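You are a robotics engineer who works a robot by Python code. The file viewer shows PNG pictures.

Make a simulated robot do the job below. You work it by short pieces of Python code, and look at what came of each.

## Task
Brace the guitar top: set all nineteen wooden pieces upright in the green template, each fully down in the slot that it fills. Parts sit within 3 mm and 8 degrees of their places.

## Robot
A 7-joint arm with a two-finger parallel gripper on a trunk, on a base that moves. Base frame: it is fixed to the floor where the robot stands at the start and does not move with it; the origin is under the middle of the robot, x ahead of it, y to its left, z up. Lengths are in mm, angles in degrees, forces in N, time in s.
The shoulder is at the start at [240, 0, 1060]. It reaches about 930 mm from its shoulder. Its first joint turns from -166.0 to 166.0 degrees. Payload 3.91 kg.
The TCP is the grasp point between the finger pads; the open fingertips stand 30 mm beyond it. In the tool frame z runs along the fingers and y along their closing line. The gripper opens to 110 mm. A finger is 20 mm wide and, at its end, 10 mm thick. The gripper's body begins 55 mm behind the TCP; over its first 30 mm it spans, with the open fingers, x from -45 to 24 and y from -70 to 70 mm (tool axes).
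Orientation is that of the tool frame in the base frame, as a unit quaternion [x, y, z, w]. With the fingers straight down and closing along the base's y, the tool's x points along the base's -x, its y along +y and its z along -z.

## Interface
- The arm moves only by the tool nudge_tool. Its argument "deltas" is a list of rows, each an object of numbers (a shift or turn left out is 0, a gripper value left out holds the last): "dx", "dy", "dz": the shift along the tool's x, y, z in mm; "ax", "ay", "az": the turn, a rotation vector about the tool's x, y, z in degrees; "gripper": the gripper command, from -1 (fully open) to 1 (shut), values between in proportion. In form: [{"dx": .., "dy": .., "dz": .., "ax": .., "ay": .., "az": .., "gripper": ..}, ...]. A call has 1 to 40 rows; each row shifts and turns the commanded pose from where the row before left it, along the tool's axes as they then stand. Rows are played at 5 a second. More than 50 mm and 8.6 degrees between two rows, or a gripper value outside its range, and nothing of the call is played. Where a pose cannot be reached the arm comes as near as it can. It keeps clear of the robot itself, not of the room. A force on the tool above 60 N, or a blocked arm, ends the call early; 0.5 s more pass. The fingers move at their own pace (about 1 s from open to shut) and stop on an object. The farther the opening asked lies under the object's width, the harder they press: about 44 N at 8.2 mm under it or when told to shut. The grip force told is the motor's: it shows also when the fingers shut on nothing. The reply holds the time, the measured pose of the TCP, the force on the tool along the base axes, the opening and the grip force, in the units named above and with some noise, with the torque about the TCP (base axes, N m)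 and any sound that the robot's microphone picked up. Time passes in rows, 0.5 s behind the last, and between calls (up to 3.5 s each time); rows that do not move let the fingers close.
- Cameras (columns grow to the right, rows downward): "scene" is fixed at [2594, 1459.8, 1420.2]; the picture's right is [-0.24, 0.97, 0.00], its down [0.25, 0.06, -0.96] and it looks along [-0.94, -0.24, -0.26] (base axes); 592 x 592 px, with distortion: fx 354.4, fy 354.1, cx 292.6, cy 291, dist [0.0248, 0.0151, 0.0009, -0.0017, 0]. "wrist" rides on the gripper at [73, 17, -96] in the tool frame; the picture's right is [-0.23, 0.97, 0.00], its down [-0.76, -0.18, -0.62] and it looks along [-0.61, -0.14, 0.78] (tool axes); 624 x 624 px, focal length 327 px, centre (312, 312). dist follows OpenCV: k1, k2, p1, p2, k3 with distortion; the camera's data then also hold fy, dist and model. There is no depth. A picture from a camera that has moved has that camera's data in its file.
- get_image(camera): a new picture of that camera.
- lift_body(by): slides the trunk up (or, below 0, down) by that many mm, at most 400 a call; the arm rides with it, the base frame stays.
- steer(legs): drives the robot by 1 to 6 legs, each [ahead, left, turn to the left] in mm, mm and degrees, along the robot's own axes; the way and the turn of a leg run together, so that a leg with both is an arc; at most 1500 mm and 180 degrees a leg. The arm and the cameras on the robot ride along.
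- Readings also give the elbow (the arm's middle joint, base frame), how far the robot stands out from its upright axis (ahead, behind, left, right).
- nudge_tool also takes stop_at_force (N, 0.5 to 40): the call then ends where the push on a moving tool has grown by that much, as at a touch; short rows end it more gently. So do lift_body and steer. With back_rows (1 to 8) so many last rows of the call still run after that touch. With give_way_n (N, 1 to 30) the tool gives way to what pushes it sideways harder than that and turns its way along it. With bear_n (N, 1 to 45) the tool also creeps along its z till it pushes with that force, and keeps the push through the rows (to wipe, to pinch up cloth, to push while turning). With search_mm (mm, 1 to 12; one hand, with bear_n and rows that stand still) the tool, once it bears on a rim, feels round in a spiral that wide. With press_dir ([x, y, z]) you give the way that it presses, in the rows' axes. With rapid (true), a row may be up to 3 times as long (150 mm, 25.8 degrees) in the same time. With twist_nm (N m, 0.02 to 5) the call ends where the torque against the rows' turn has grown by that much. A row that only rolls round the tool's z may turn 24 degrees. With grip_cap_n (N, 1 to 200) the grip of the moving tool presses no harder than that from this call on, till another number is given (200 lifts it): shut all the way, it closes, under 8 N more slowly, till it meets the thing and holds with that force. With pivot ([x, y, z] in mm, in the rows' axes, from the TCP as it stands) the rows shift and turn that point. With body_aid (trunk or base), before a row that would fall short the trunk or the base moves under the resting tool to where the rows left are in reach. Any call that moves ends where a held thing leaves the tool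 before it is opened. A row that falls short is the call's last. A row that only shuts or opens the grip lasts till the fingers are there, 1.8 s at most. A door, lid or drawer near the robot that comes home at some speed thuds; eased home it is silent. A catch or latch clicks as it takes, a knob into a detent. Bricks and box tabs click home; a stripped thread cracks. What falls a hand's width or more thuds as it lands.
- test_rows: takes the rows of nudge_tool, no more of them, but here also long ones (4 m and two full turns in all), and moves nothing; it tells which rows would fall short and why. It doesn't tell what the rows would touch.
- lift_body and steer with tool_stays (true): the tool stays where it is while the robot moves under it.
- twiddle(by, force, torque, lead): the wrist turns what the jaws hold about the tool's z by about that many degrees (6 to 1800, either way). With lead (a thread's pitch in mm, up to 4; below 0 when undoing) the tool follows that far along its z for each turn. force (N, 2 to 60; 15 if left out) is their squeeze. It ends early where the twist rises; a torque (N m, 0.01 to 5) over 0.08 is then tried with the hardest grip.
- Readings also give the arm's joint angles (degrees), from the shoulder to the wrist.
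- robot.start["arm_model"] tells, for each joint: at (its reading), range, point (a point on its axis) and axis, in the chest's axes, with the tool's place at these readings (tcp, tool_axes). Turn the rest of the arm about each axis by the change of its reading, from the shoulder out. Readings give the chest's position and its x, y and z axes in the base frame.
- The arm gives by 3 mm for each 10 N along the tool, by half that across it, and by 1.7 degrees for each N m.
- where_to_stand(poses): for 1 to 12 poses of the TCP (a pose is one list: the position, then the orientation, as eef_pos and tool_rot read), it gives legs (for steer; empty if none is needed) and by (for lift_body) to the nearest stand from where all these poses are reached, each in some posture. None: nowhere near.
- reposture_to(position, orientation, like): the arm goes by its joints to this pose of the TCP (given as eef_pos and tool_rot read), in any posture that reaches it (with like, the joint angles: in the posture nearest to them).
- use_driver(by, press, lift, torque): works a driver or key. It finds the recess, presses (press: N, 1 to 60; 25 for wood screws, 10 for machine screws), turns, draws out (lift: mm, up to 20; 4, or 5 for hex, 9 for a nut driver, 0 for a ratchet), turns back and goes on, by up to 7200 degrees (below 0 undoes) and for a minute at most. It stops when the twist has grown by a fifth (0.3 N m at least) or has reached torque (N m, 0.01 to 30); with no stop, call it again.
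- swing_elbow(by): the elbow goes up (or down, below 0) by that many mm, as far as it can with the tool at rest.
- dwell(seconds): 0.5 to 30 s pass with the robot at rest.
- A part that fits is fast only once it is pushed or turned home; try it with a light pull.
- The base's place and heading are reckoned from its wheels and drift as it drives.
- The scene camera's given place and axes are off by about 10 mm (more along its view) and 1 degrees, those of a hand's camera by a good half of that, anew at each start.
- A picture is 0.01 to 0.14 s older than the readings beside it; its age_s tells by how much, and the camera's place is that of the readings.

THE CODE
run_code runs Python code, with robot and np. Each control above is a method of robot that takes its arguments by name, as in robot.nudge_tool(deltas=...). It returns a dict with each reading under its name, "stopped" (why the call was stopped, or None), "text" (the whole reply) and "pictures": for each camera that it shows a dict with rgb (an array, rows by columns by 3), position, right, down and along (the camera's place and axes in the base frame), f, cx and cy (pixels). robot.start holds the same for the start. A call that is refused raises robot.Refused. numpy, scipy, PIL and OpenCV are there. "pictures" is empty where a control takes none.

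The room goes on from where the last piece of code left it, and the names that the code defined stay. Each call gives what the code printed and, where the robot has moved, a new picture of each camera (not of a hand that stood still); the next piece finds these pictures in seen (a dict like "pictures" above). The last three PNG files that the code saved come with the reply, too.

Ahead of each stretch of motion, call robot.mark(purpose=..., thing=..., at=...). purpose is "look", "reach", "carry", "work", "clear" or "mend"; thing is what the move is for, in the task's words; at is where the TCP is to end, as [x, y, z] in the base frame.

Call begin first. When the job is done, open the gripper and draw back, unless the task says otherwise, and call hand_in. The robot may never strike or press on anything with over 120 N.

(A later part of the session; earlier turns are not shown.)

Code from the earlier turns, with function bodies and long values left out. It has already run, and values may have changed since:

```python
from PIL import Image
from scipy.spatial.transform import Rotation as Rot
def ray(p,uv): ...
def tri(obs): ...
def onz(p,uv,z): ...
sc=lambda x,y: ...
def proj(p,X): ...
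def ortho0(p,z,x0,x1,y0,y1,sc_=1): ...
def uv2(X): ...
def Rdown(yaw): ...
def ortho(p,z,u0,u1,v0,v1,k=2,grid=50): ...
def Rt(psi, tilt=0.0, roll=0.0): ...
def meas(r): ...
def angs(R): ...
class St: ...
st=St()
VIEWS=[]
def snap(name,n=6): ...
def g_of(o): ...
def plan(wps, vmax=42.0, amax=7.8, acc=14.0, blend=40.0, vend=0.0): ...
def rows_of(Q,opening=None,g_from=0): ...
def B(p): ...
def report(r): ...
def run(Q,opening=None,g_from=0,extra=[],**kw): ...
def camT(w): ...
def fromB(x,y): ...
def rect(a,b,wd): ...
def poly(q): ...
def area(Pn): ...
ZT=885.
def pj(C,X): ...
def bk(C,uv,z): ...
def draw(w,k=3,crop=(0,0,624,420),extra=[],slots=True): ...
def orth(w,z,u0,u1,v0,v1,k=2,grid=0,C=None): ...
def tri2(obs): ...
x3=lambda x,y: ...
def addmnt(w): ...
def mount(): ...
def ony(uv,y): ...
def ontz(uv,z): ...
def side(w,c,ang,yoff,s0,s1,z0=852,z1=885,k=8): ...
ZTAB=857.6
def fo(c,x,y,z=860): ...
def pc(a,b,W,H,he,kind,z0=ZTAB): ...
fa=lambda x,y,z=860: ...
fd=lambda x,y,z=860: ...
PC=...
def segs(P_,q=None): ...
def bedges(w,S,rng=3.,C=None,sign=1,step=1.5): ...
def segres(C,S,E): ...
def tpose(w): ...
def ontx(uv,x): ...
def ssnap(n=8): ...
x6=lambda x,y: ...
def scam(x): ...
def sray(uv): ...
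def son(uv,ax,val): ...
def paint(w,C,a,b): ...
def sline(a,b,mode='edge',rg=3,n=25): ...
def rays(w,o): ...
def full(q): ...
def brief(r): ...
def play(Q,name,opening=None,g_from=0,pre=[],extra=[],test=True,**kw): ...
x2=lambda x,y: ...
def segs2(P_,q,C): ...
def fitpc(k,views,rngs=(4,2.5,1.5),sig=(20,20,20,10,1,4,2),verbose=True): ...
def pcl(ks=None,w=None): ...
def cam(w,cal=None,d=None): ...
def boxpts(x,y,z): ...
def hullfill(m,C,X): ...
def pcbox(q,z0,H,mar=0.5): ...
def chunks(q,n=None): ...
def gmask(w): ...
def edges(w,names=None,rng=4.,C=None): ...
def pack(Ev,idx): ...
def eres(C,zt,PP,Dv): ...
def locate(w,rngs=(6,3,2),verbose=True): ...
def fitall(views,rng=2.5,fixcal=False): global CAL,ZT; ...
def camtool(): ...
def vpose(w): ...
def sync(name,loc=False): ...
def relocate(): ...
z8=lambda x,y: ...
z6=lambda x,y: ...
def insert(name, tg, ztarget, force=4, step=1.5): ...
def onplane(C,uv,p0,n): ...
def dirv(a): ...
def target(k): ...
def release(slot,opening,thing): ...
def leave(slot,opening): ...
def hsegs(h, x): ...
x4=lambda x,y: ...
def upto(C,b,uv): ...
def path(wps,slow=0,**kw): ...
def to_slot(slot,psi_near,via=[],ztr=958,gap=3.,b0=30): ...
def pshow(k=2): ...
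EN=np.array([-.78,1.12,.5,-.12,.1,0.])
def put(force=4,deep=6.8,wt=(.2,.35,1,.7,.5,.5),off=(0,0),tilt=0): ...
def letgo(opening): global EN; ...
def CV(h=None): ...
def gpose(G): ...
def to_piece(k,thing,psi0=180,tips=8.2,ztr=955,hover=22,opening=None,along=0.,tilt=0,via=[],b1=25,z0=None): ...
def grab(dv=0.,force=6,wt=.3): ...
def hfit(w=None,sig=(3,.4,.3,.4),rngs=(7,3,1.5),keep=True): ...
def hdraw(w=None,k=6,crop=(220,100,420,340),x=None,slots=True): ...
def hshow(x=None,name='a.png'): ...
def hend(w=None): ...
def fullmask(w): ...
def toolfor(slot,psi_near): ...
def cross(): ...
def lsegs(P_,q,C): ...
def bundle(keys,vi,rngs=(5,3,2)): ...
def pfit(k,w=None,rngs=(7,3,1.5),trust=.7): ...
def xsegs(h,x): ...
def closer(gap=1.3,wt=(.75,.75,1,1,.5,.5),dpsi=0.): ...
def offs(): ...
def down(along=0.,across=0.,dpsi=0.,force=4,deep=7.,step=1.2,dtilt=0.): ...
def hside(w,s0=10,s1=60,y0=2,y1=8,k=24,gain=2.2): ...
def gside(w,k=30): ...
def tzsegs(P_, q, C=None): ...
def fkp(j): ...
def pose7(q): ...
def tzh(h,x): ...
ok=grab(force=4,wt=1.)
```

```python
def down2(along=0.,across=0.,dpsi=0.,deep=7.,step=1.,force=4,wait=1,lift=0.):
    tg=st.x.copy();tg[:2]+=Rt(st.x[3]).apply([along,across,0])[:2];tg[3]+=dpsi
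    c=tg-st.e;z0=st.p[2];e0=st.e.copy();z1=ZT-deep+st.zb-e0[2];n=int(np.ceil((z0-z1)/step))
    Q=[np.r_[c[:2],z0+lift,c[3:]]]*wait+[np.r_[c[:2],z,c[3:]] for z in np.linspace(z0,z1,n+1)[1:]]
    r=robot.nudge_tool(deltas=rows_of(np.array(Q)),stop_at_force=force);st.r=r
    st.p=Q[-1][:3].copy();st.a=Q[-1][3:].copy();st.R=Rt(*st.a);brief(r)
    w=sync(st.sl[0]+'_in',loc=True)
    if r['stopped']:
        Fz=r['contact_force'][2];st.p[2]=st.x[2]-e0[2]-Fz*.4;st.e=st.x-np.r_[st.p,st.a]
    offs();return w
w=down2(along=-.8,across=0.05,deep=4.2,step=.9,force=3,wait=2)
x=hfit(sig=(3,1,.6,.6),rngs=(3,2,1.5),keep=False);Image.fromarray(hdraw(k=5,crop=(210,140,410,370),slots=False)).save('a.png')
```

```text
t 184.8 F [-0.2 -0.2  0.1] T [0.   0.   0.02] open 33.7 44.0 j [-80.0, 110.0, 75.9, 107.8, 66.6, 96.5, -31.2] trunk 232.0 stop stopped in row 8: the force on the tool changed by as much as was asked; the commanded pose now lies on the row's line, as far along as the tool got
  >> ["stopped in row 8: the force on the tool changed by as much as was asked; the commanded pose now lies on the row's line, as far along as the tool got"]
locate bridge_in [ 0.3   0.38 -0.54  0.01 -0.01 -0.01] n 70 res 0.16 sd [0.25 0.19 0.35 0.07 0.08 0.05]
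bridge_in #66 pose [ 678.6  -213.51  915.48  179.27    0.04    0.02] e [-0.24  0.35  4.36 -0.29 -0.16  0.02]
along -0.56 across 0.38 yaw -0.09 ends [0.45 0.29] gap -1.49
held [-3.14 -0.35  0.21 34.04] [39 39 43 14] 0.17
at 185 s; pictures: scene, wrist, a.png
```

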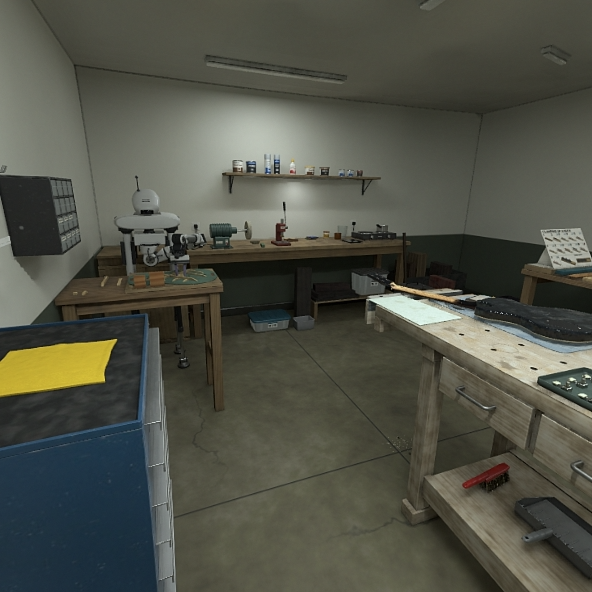

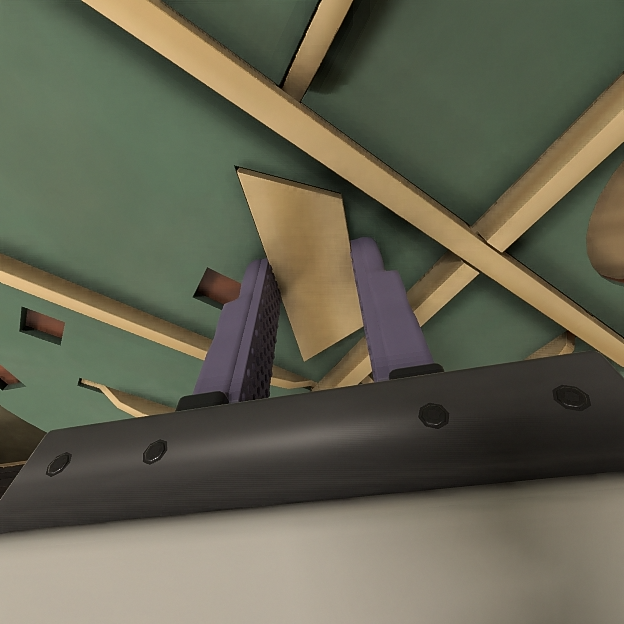

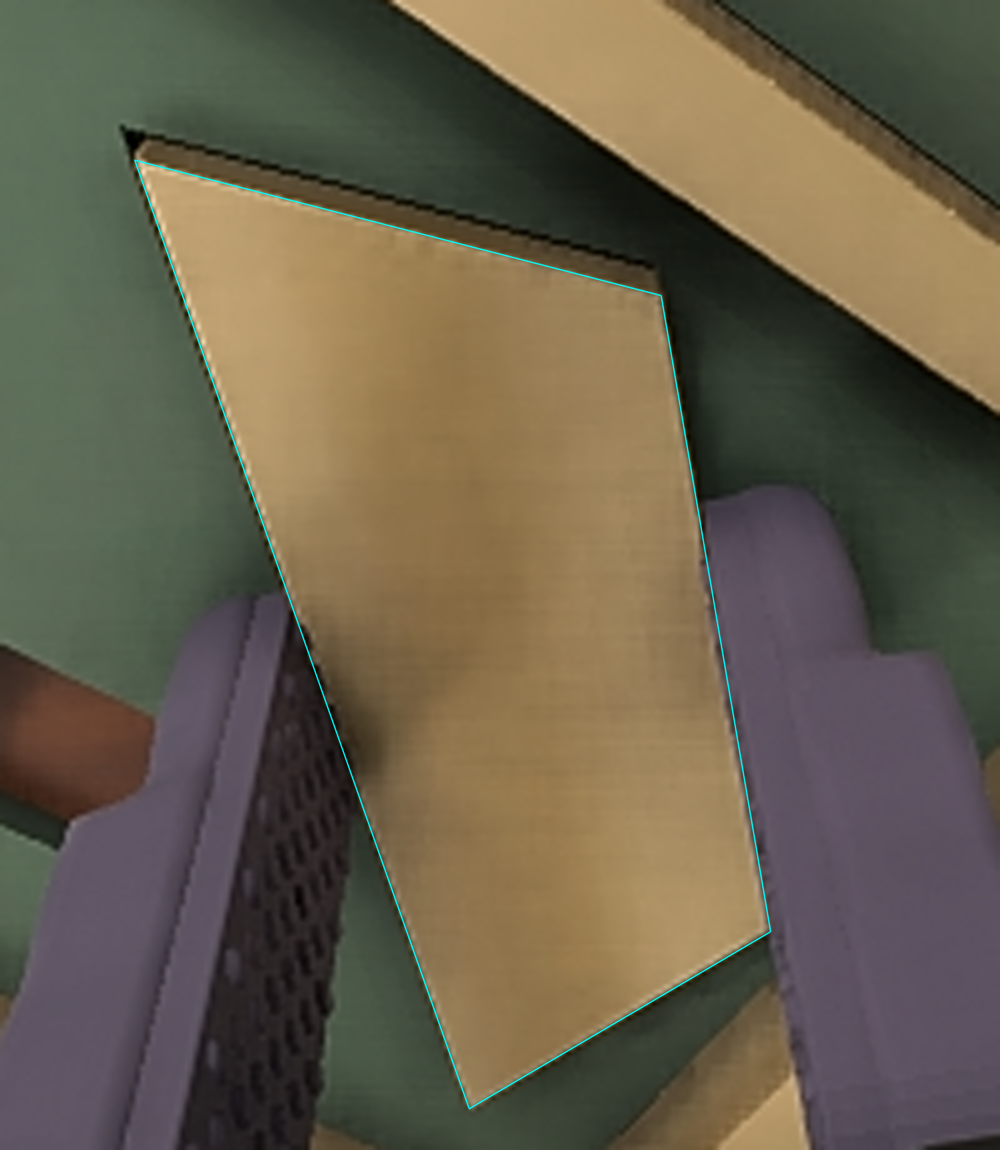

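```python
hb_=dict(st.held);letgo(40);w=sync('bridge_rel',loc=True)
P3=dict(q=np.array([676,-212.9,-.88,99.9,34.9,5.5,64.2]),kind='trap',z0=ZT-5,sf=tzsegs)
fitpc(P3,[w],rngs=(5,3,1.5),sig=(2,2,1,.05,.05,5,.05));print('top above template',P3['z0']+P3['q'][5]-ZT)
Image.fromarray(draw(w,5,(210,140,410,370),slots=False)).save('a.png')
```

```text
t 185.6 F [-0.3  0.5  0.3] T [ 0.   -0.03 -0.02] open 39.9 0.0 j [-80.0, 110.0, 75.9, 107.8, 66.6, 96.5, -31.3] trunk 232.0 stop None
  >> ['mean force: [0.03, -0.03, 0.0]']
EN [-0.58  0.44  0.5  -0.12  0.1   0.  ]
locate bridge_rel [ 0.31  0.38 -0.55  0.01 -0.01 -0.01] n 67 res 0.19 sd [0.25 0.2  0.36 0.07 0.07 0.06]
bridge_rel #67 pose [ 678.59 -213.51  915.49  179.27    0.03    0.03] e [-0.24  0.36  0.81 -0.29 -0.17  0.03]
 [ 675.41 -212.56   -0.56   99.9    34.9     5.23   64.2 ] [154] 0.12
top above template 0.22834147680009664
at 186 s; pictures: scene, wrist, a.png
```

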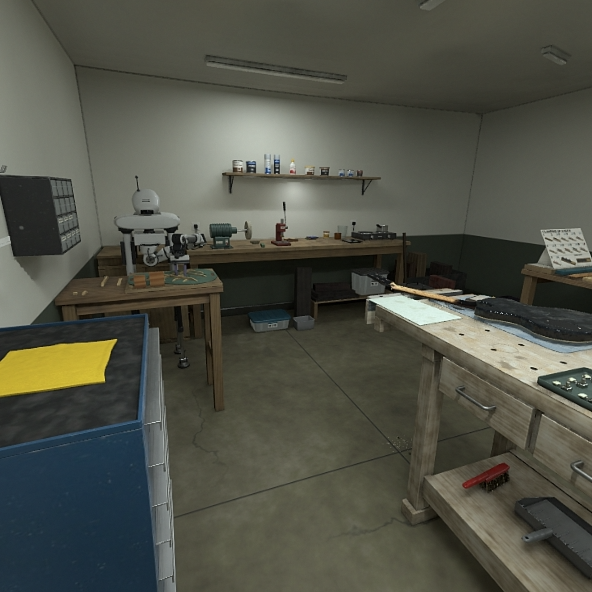

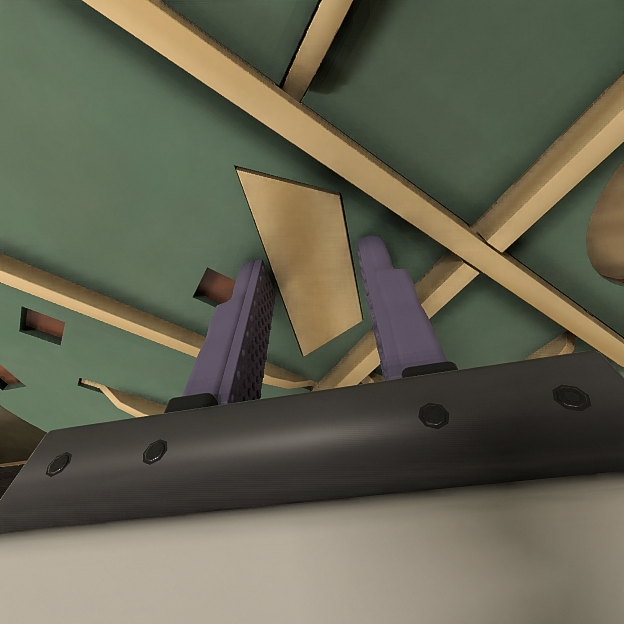

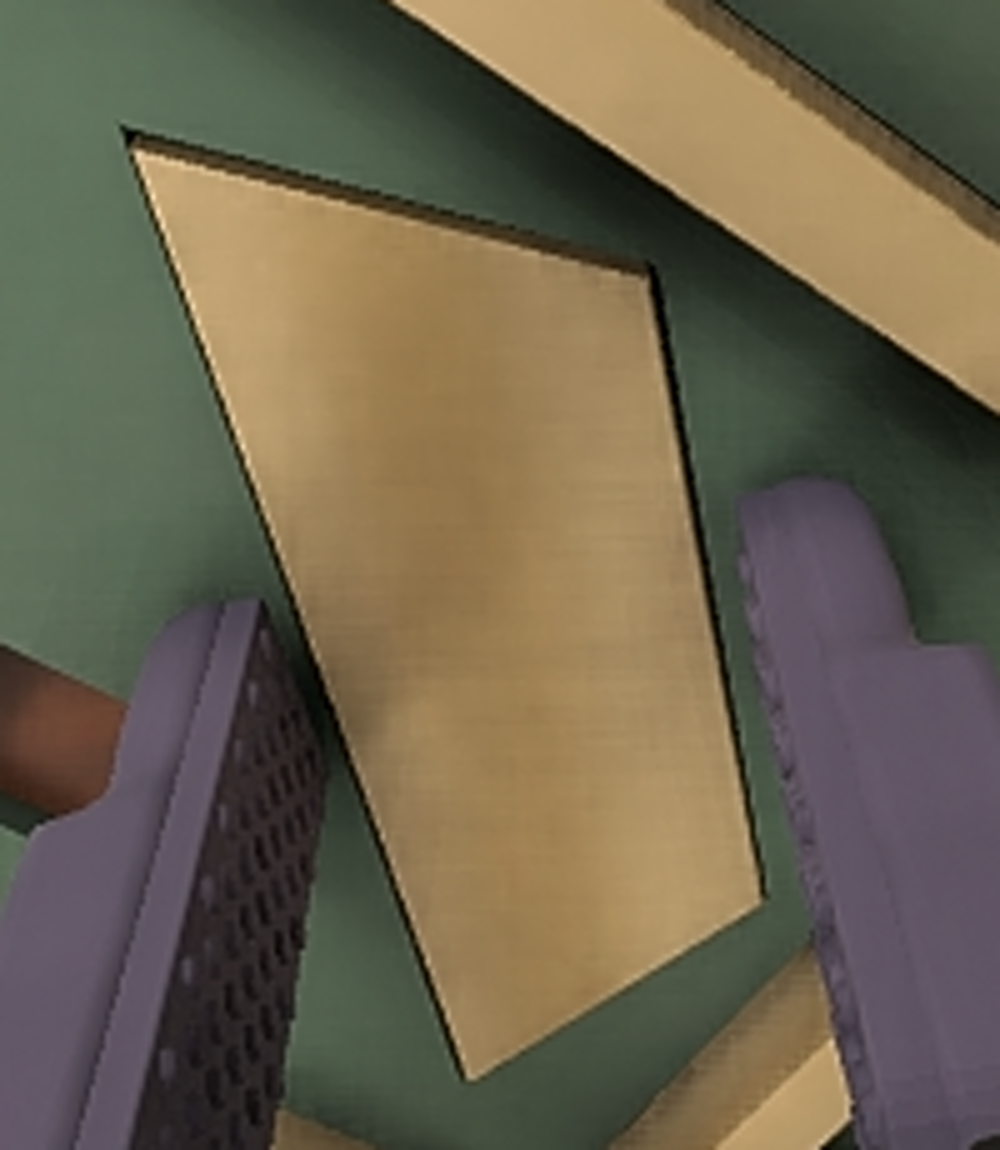

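```python
del PC['bridge'];EN[:4]=[-.6,.55,1.1,-.22];PC['flat']['q'][3:6]=[169.8,17.7,7.4]
w=to_piece('flat','flat strip',psi0=180,tips=5.6,ztr=950,hover=20,opening=26,along=10)
print(st.r['elbow']);locate(w);st.x=vpose(w);st.e=st.x-np.r_[st.p,st.a];print(pfit('flat'),st.e.round(2));pshow()
```

```text
t 188.6 F [0.6 0.6 0.1] T [-0.02 -0.02  0.05] open 25.7 0.1 j [-34.3, 109.7, 74.3, 112.4, 65.6, 96.0, -82.3] trunk 232.0 stop None
flat_hov #68 pose [ 640.13 -567.6   914.2   179.64   -0.15   -0.18] e [-1.6  -0.17  2.1  -0.2  -0.05 -0.18]
[ 631.13 -566.43   -0.38  169.8    17.7     7.4     8.3 ]
[586.3, 158.8, 1068.1]
locate flat_hov [ 0.89  0.65 -0.51  0.04 -0.03  0.05] n 348 res 0.11 sd [0.2  0.15 0.3  0.08 0.06 0.05]
flat [ 631.06 -566.04   -0.47  169.8    17.6     7.38    8.3 ] [136] 0.22
fit-map [-0.07  0.39 -0.09]
True [-0.68  0.48  1.57 -0.15 -0.02 -0.14]
at 189 s; pictures: scene, wrist, a.png
```

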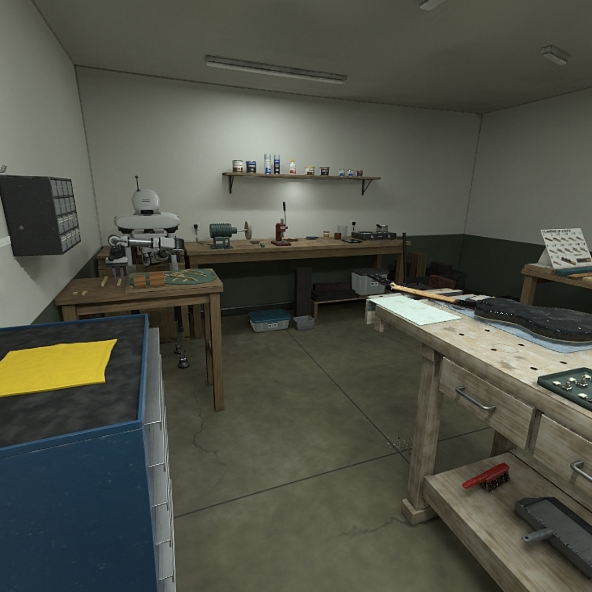

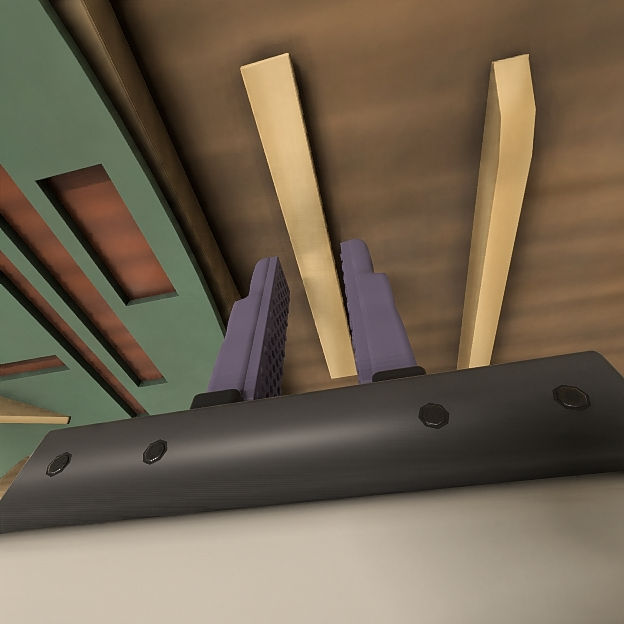

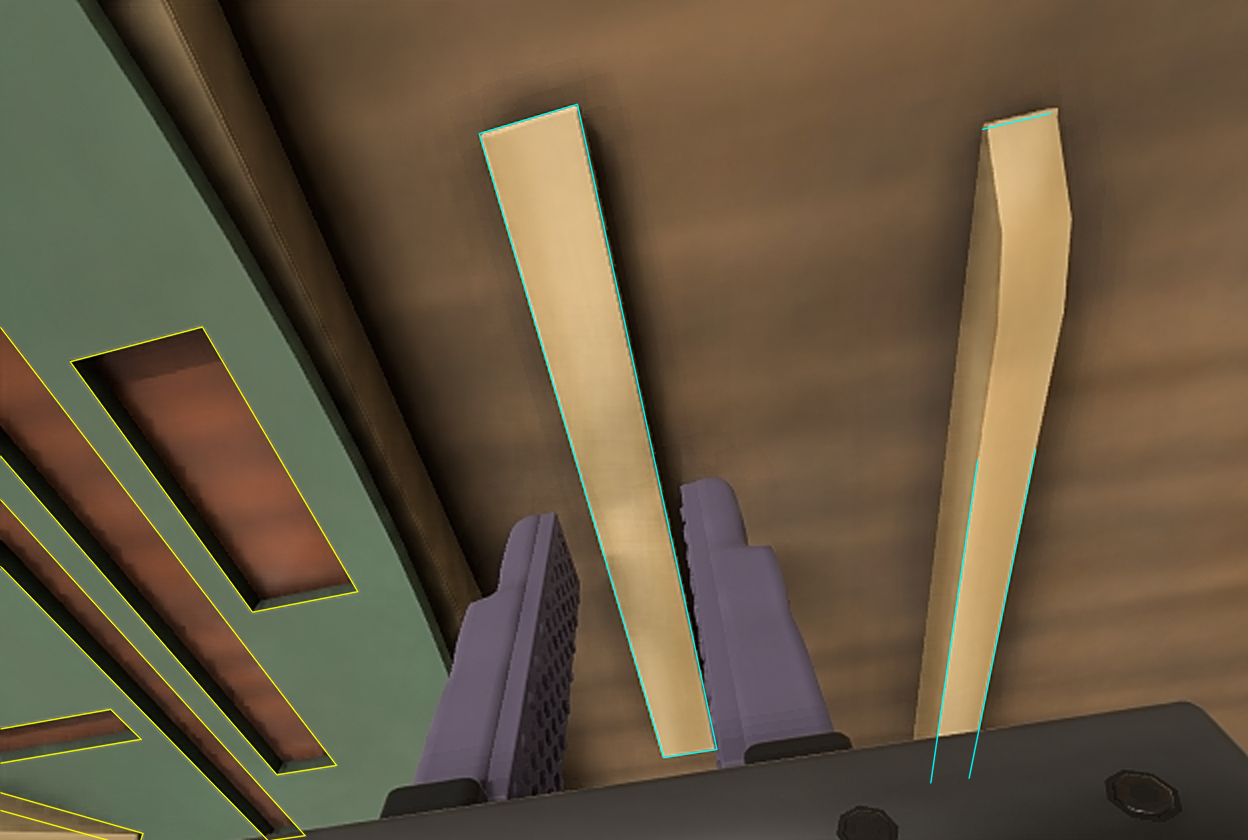

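```python
if grab(wt=.6):
    locate(st.w);st.x=vpose(st.w);st.zb=st.held['zb']=st.x[2]-ZTAB;st.held['tilt']=st.x[4];print(st.x.round(2),st.zb)
    hfit()
    to_slot('flat',179,ztr=940,gap=2.4,b0=20);hfit(keep=False);offs();hshow()
```

```text
t 190.7 F [-0.1 -0.2  0.4] T [-0.02  0.01 -0.01] open 16.7 44.1 j [-34.3, 108.7, 76.5, 114.1, 67.5, 94.4, -83.0] trunk 232.0 stop None
  >> ['mean force: [-0.13, 0.12, 0.03]']
flat_grip #69 pose [ 641.39 -567.13  891.8   179.77   -0.03    0.31] e [-0.36  0.15 -0.02 -0.   -0.    0.23]
zb 34.9
locate flat_grip [-0.87  0.36  0.27  0.01 -0.02 -0.01] n 253 res 0.11 sd [0.17 0.13 0.24 0.06 0.06 0.05]
[ 640.56 -566.74  892.05  179.76   -0.01    0.32] 34.44735374568154
held [-9.47 -0.57  0.03 35.5 ] [17 22  0 43] 0.17
t 193.2 F [ 0.1  0.3 -0.1] T [-0.01 -0.04 -0.01] open 16.7 43.8 j [-48.1, 106.0, 71.4, 111.3, 68.1, 100.8, -67.6] trunk 232.0 stop None
locate flat_hov [-1.03 -0.65  0.33  0.    0.09  0.03] n 186 res 0.15 sd [0.25 0.18 0.18 0.06 0.1  0.04]
flat_hov #70 pose [ 681.45 -458.95  919.9   179.24    0.03    0.16] e [-1.    0.59  1.09 -0.15  0.14  0.16]
wanted [ 681.85 -458.99  919.91  179.18   -0.01    0.  ]
held [-9.44 -0.56 -0.   35.49] [17 22  0 44] 0.18
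along -0.40 across -0.03 yaw 0.07 ends [-0.12  0.08] gap 2.39
at 193 s; pictures: scene, wrist, a.png
```

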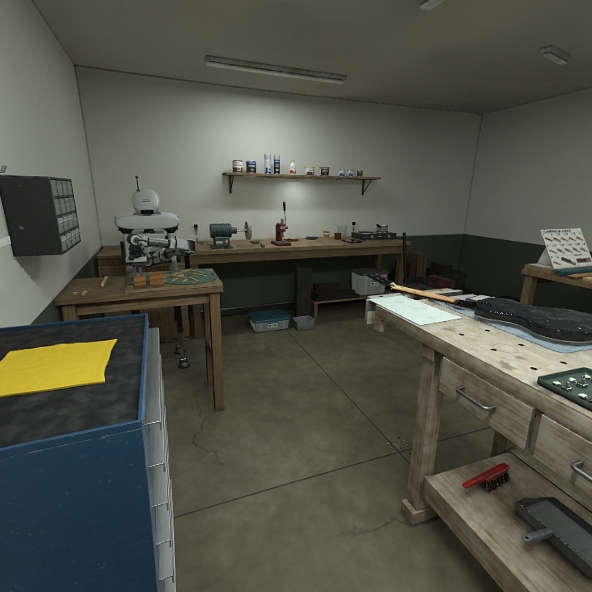

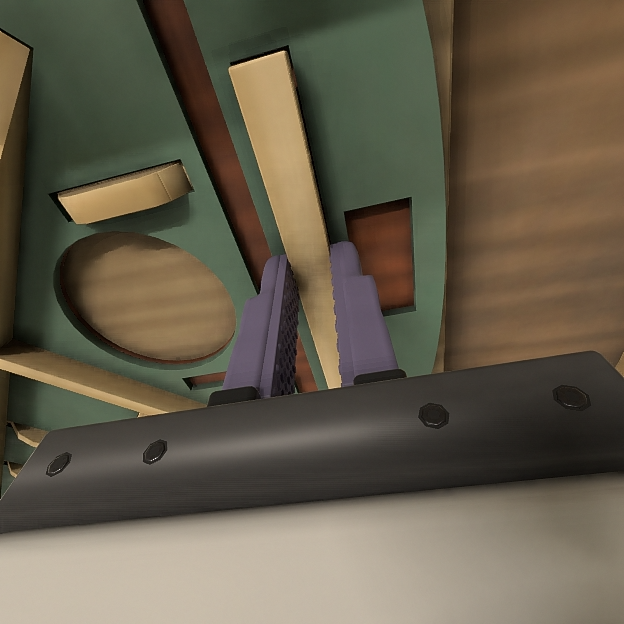

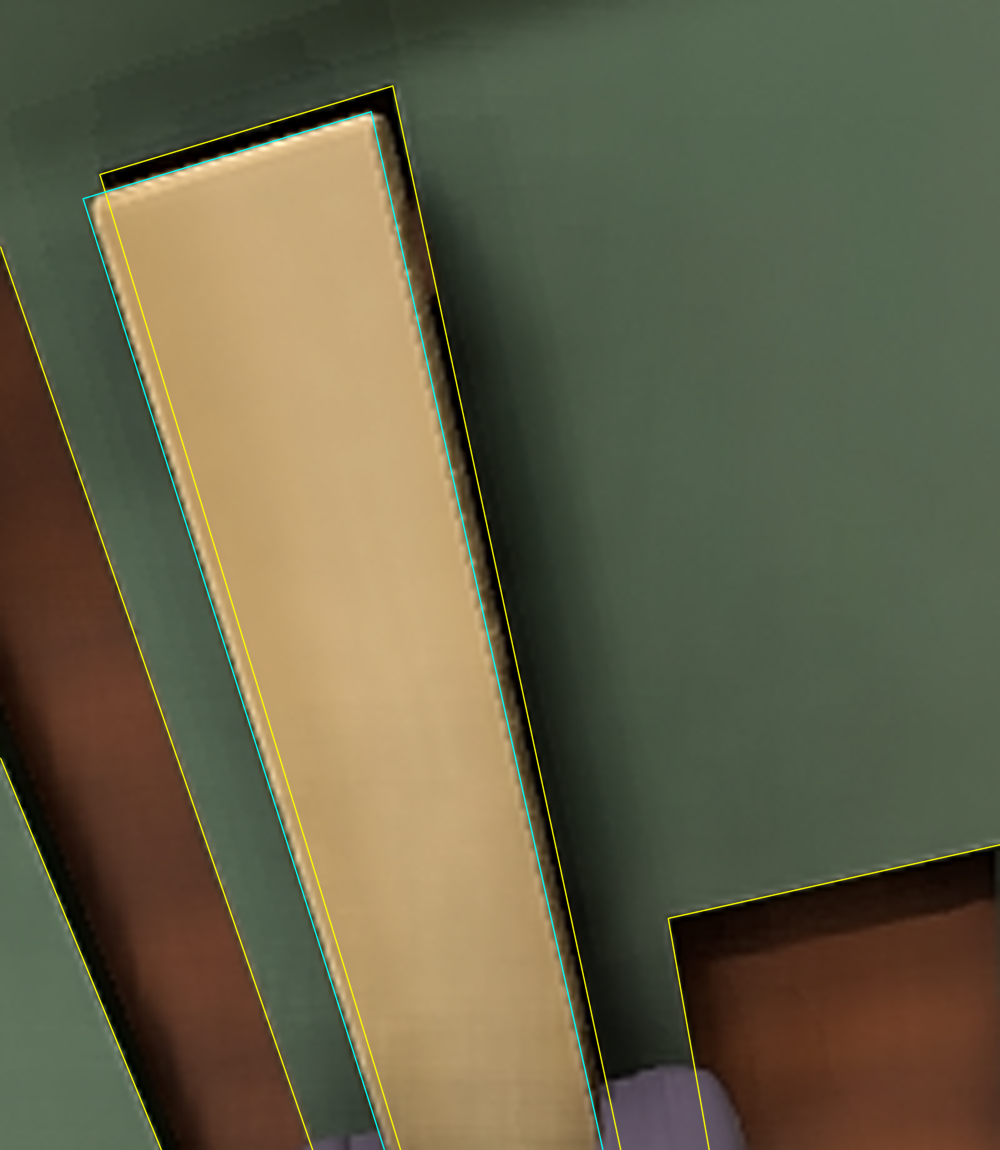

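```python
w=down2(along=.25,across=-.1,deep=5.2,step=1.1,force=3,wait=0)
hfit(keep=False);hshow()
```

```text
t 194.9 F [1.2 0.7 0.9] T [ 0.02  0.04 -0.01] open 16.7 43.8 j [-48.2, 105.7, 71.8, 111.7, 68.4, 100.4, -67.7] trunk 232.0 stop stopped in row 6: the force on the tool changed by as much as was asked; the commanded pose now lies on the row's line, as far along as the tool got
  >> ["stopped in row 6: the force on the tool changed by as much as was asked; the commanded pose now lies on the row's line, as far along as the tool got"]
locate flat_in [ 0.23  0.33  0.07  0.1   0.03 -0.03] n 177 res 0.16 sd [0.21 0.24 0.15 0.1  0.08 0.04]
flat_in #71 pose [ 681.48 -459.13  915.67  179.25    0.09    0.16] e [-1.21  0.31  4.44 -0.14  0.21  0.16]
along -0.36 across 0.15 yaw 0.08 ends [0.05 0.27] gap -1.85
held [-9.46 -0.41  0.03 34.69] [17 22  0 43] 0.17
at 195 s; pictures: scene, wrist, a.png
```

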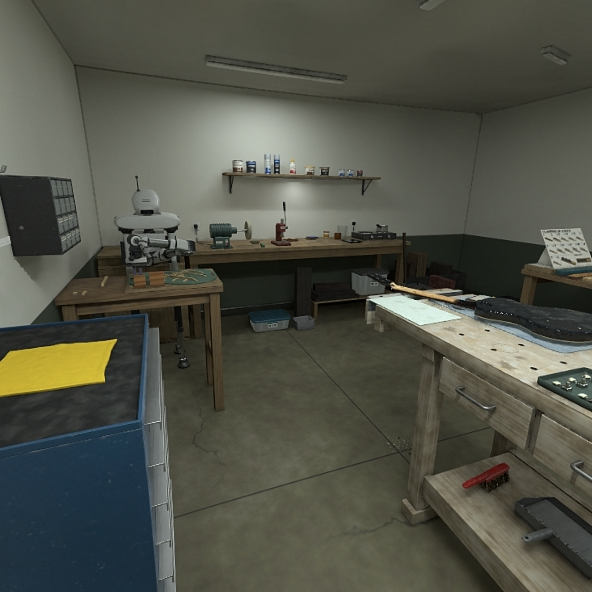

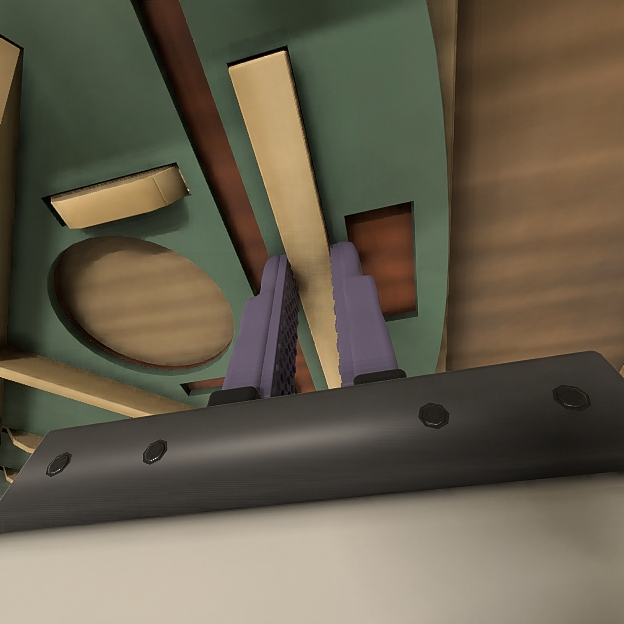

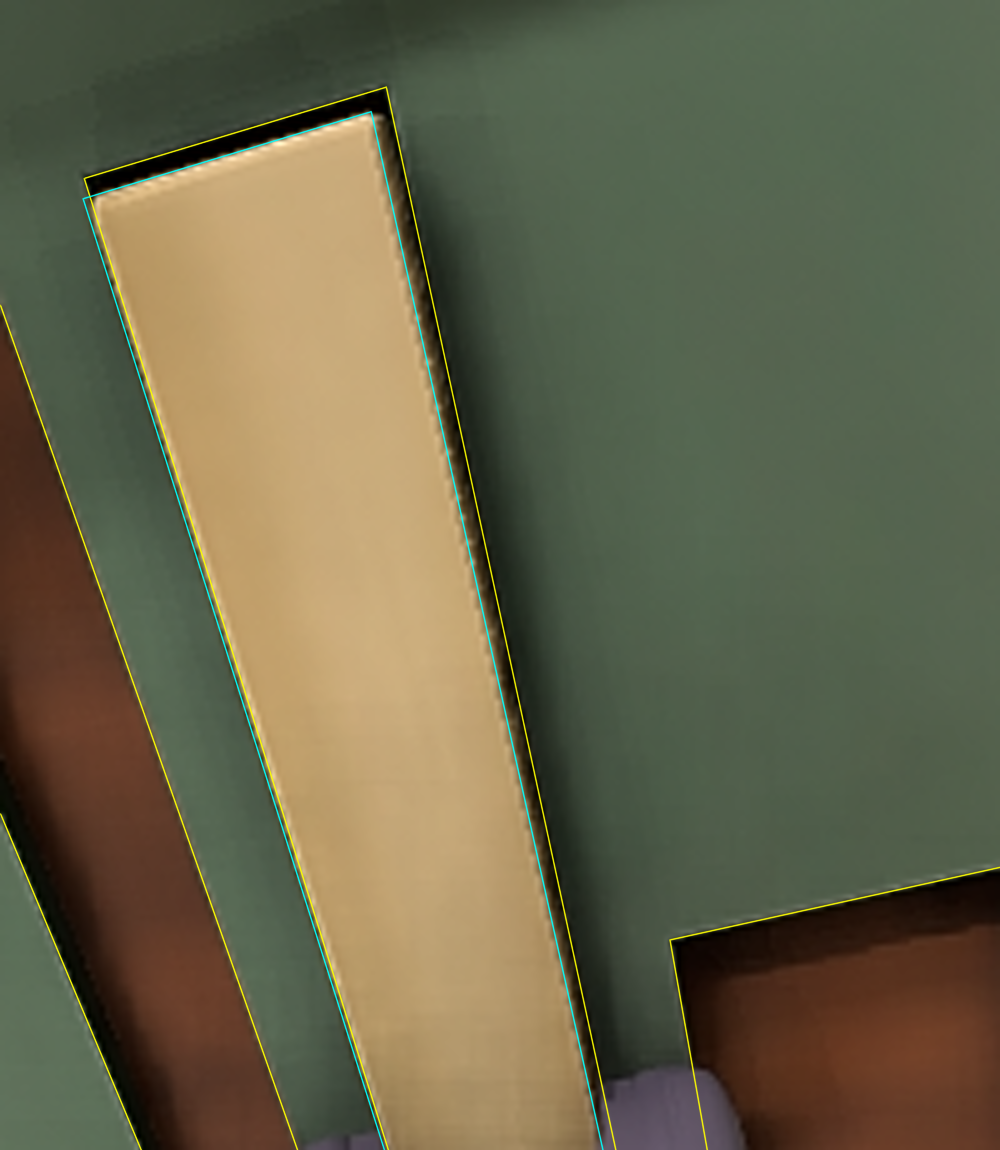

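```python
letgo(23.5);w=sync('flat_rel',loc=True)
P3=dict(q=np.array([672,-458.3,-.85,169.8,17.8,7.4,7.4]),kind='box',z0=ZT-5)
fitpc(P3,[w],rngs=(4,2,1.5),sig=(2,.6,1,.05,.05,5,.05));print('top above template',P3['z0']+P3['q'][5]-ZT)
Image.fromarray(np.hstack([draw(VIEWS[-2],4,(200,20,400,400),slots=False),draw(w,4,(200,20,400,400),slots=False)])).save('a.png')
```

```text
t 196.0 F [-0.3 -0.5  0.6] T [ 0.02 -0.03 -0.03] open 23.4 0.1 j [-48.2, 105.7, 71.8, 111.7, 68.4, 100.4, -67.7] trunk 232.0 stop None
  >> ['mean force: [0.06, 0.2, 0.05]']
EN [-0.88  0.44  1.1  -0.22  0.1   0.  ]
locate flat_rel [ 0.19  0.46  0.06  0.09  0.03 -0.03] n 176 res 0.16 sd [0.21 0.27 0.16 0.11 0.09 0.04]
flat_rel #72 pose [ 681.46 -459.15  915.66  179.25    0.09    0.15] e [-1.24  0.29  1.4  -0.15  0.2   0.15]
 [ 672.12 -458.17   -0.78  169.8    17.8     6.1     7.4 ] [107] 0.16
top above template 1.1030650274842628
at 196 s; pictures: scene, wrist, a.png
```

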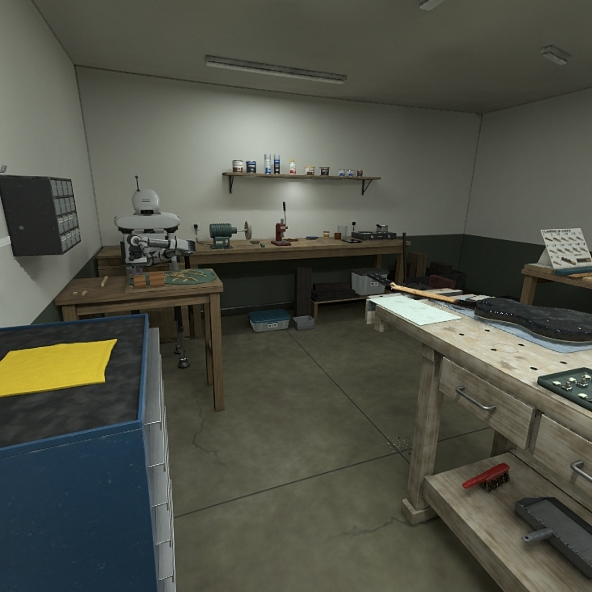

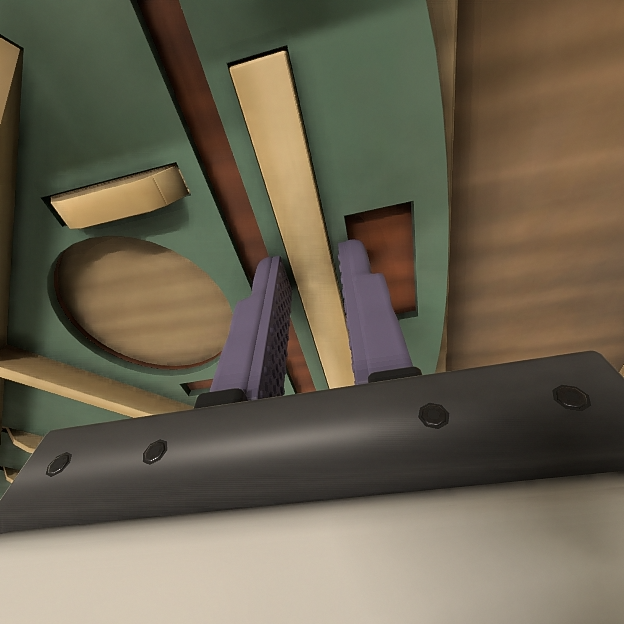

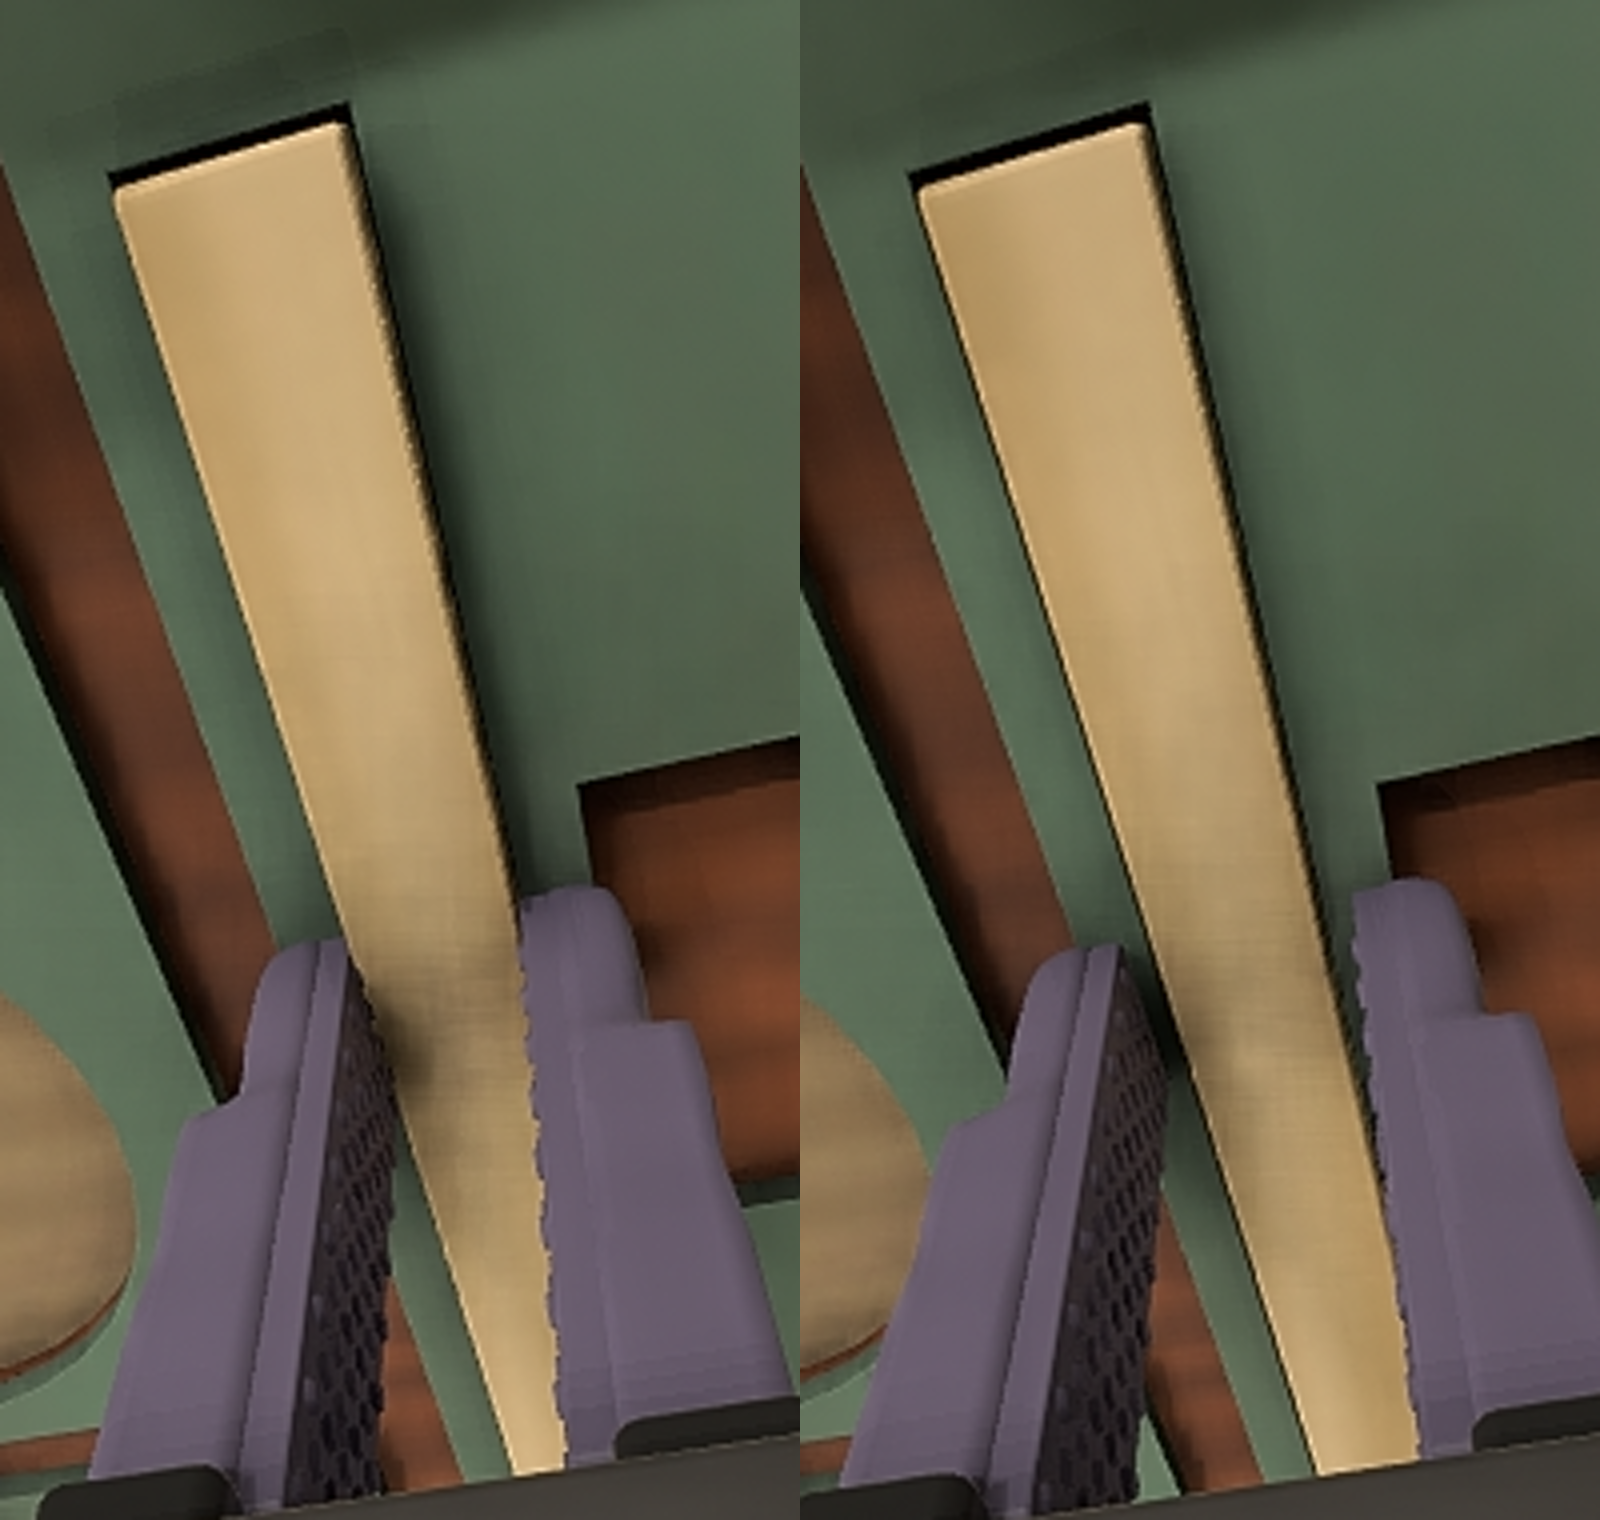

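```python
del PC['flat'];PC['trans']['q'][3]=229.8
w=to_piece('trans','transverse brace',psi0=180,tips=11,ztr=942,hover=18,opening=21,along=32)
print(st.r['elbow']);locate(w);st.x=vpose(w);st.e=st.x-np.r_[st.p,st.a];print(pfit('trans'),st.e.round(2));pshow()
```

```text
t 198.3 F [ 0.6 -0.1  0.1] T [-0.01  0.01 -0.03] open 21.0 0.0 j [-21.5, 112.9, 77.5, 108.5, 64.2, 93.6, -88.8] trunk 232.0 stop None
trans_hov #73 pose [ 611.19 -650.31  917.05  177.99   -0.25   -0.13] e [-2.23 -0.43  1.55 -0.09 -0.15 -0.13]
[ 580.58 -647.86   -2.14  229.8    11.85   16.34    4.87]
[643.6, 109.5, 1083.2]
too few edges
trans [ 580.78 -648.86   -2.26  229.8    11.76   16.33    4.87] [122] 0.18
fit-map [ 0.2  -1.   -0.12]
True [-2.23 -0.43  1.55 -0.09 -0.15 -0.13]
at 198 s; pictures: scene, wrist, a.png
```

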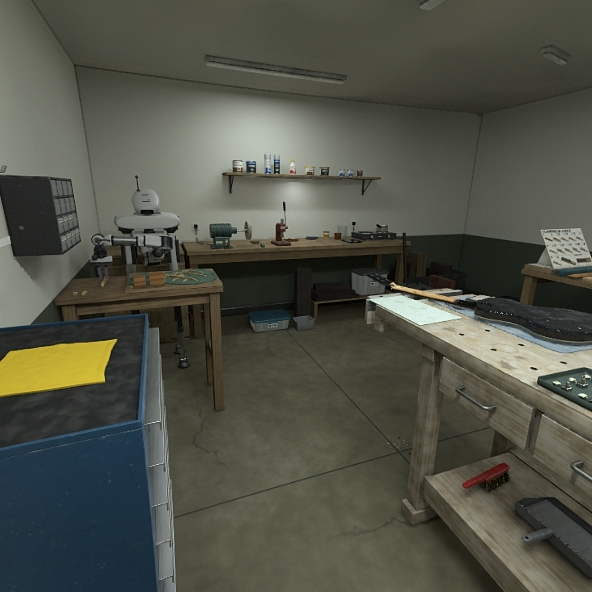

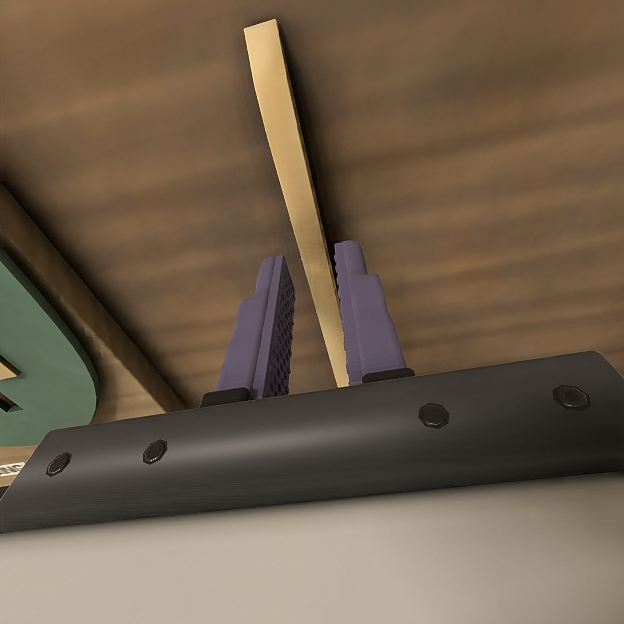

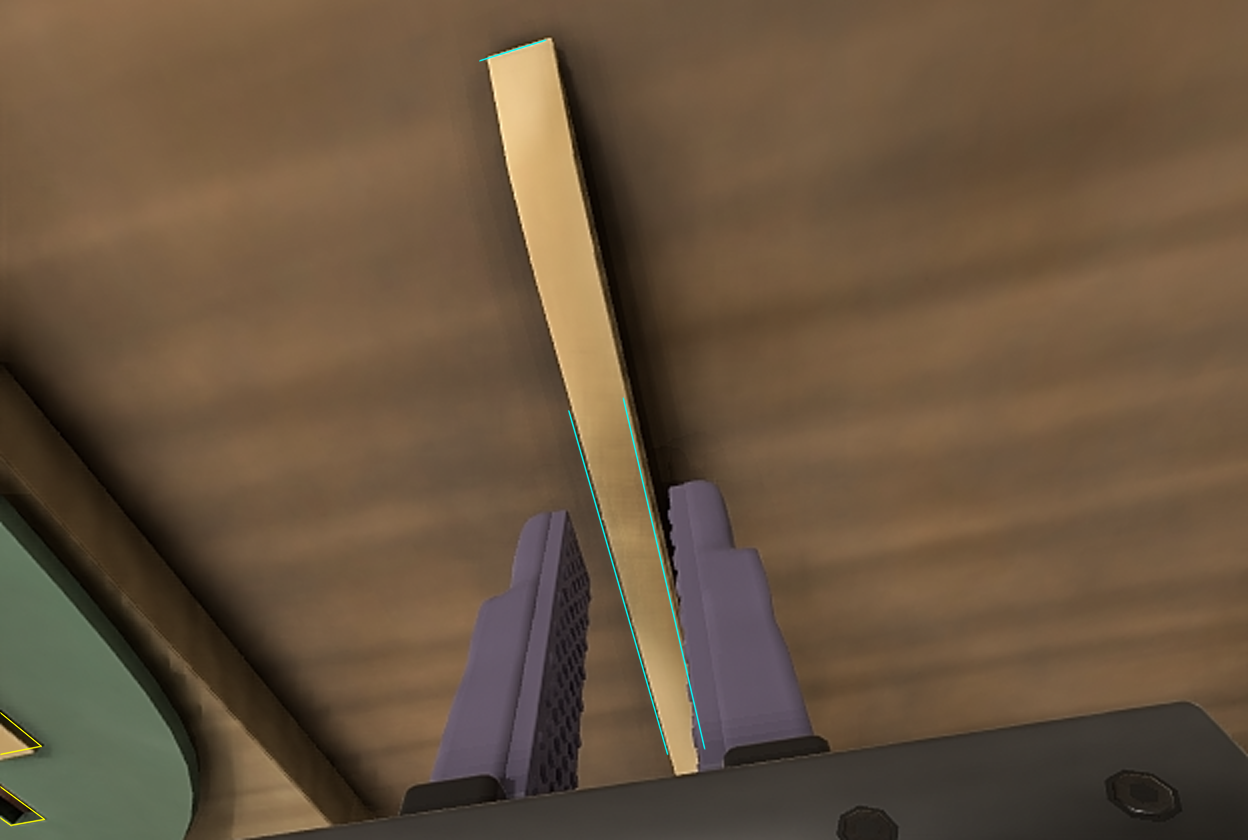

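```python
if grab(wt=.3):
    print(st.x.round(2));hfit()
    to_slot('trans',179,ztr=946,gap=3.2,b0=20);hfit(keep=False);offs();hshow()
```

```text
t 200.1 F [-0.5 -0.7 -0.1] T [ 0.02 -0.    0.02] open 11.0 44.4 j [-21.6, 111.9, 79.1, 109.7, 65.7, 92.1, -89.1] trunk 232.0 stop None
  >> ['mean force: [-0.24, 0.08, 0.04]']
trans_grip #74 pose [ 611.46 -648.66  899.61  177.97   -0.15   -0.15] e [-2.42  1.28  2.25 -0.04 -0.12 -0.19]
zb 41.51
[ 611.46 -648.66  899.61  177.97   -0.15   -0.15]
held [-31.16  -0.44   0.1   41.54] [11  8  0 26] 0.1
t 203.2 F [-0.2  0.   0.3] T [-0.04  0.    0.  ] open 11.0 44.1 j [-49.5, 106.2, 71.6, 107.1, 68.7, 101.9, -61.8] trunk 232.0 stop None
locate trans_hov [ 1.51 -0.15  0.2   0.01 -0.01 -0.03] n 99 res 0.19 sd [0.23 0.25 0.29 0.07 0.07 0.08]
trans_hov #75 pose [ 704.   -435.17  928.1   178.99    0.04   -0.06] e [-0.76  0.42  1.43 -0.47  0.14 -0.06]
wanted [ 703.88 -435.14  927.77  179.24    0.      0.  ]
held [-31.17  -0.42   0.02  41.58] [11  8  0 25] 0.18
along 0.12 across 0.02 yaw -0.25 ends [ 0.39 -0.62] gap 3.53
at 203 s; pictures: scene, wrist, a.png
```

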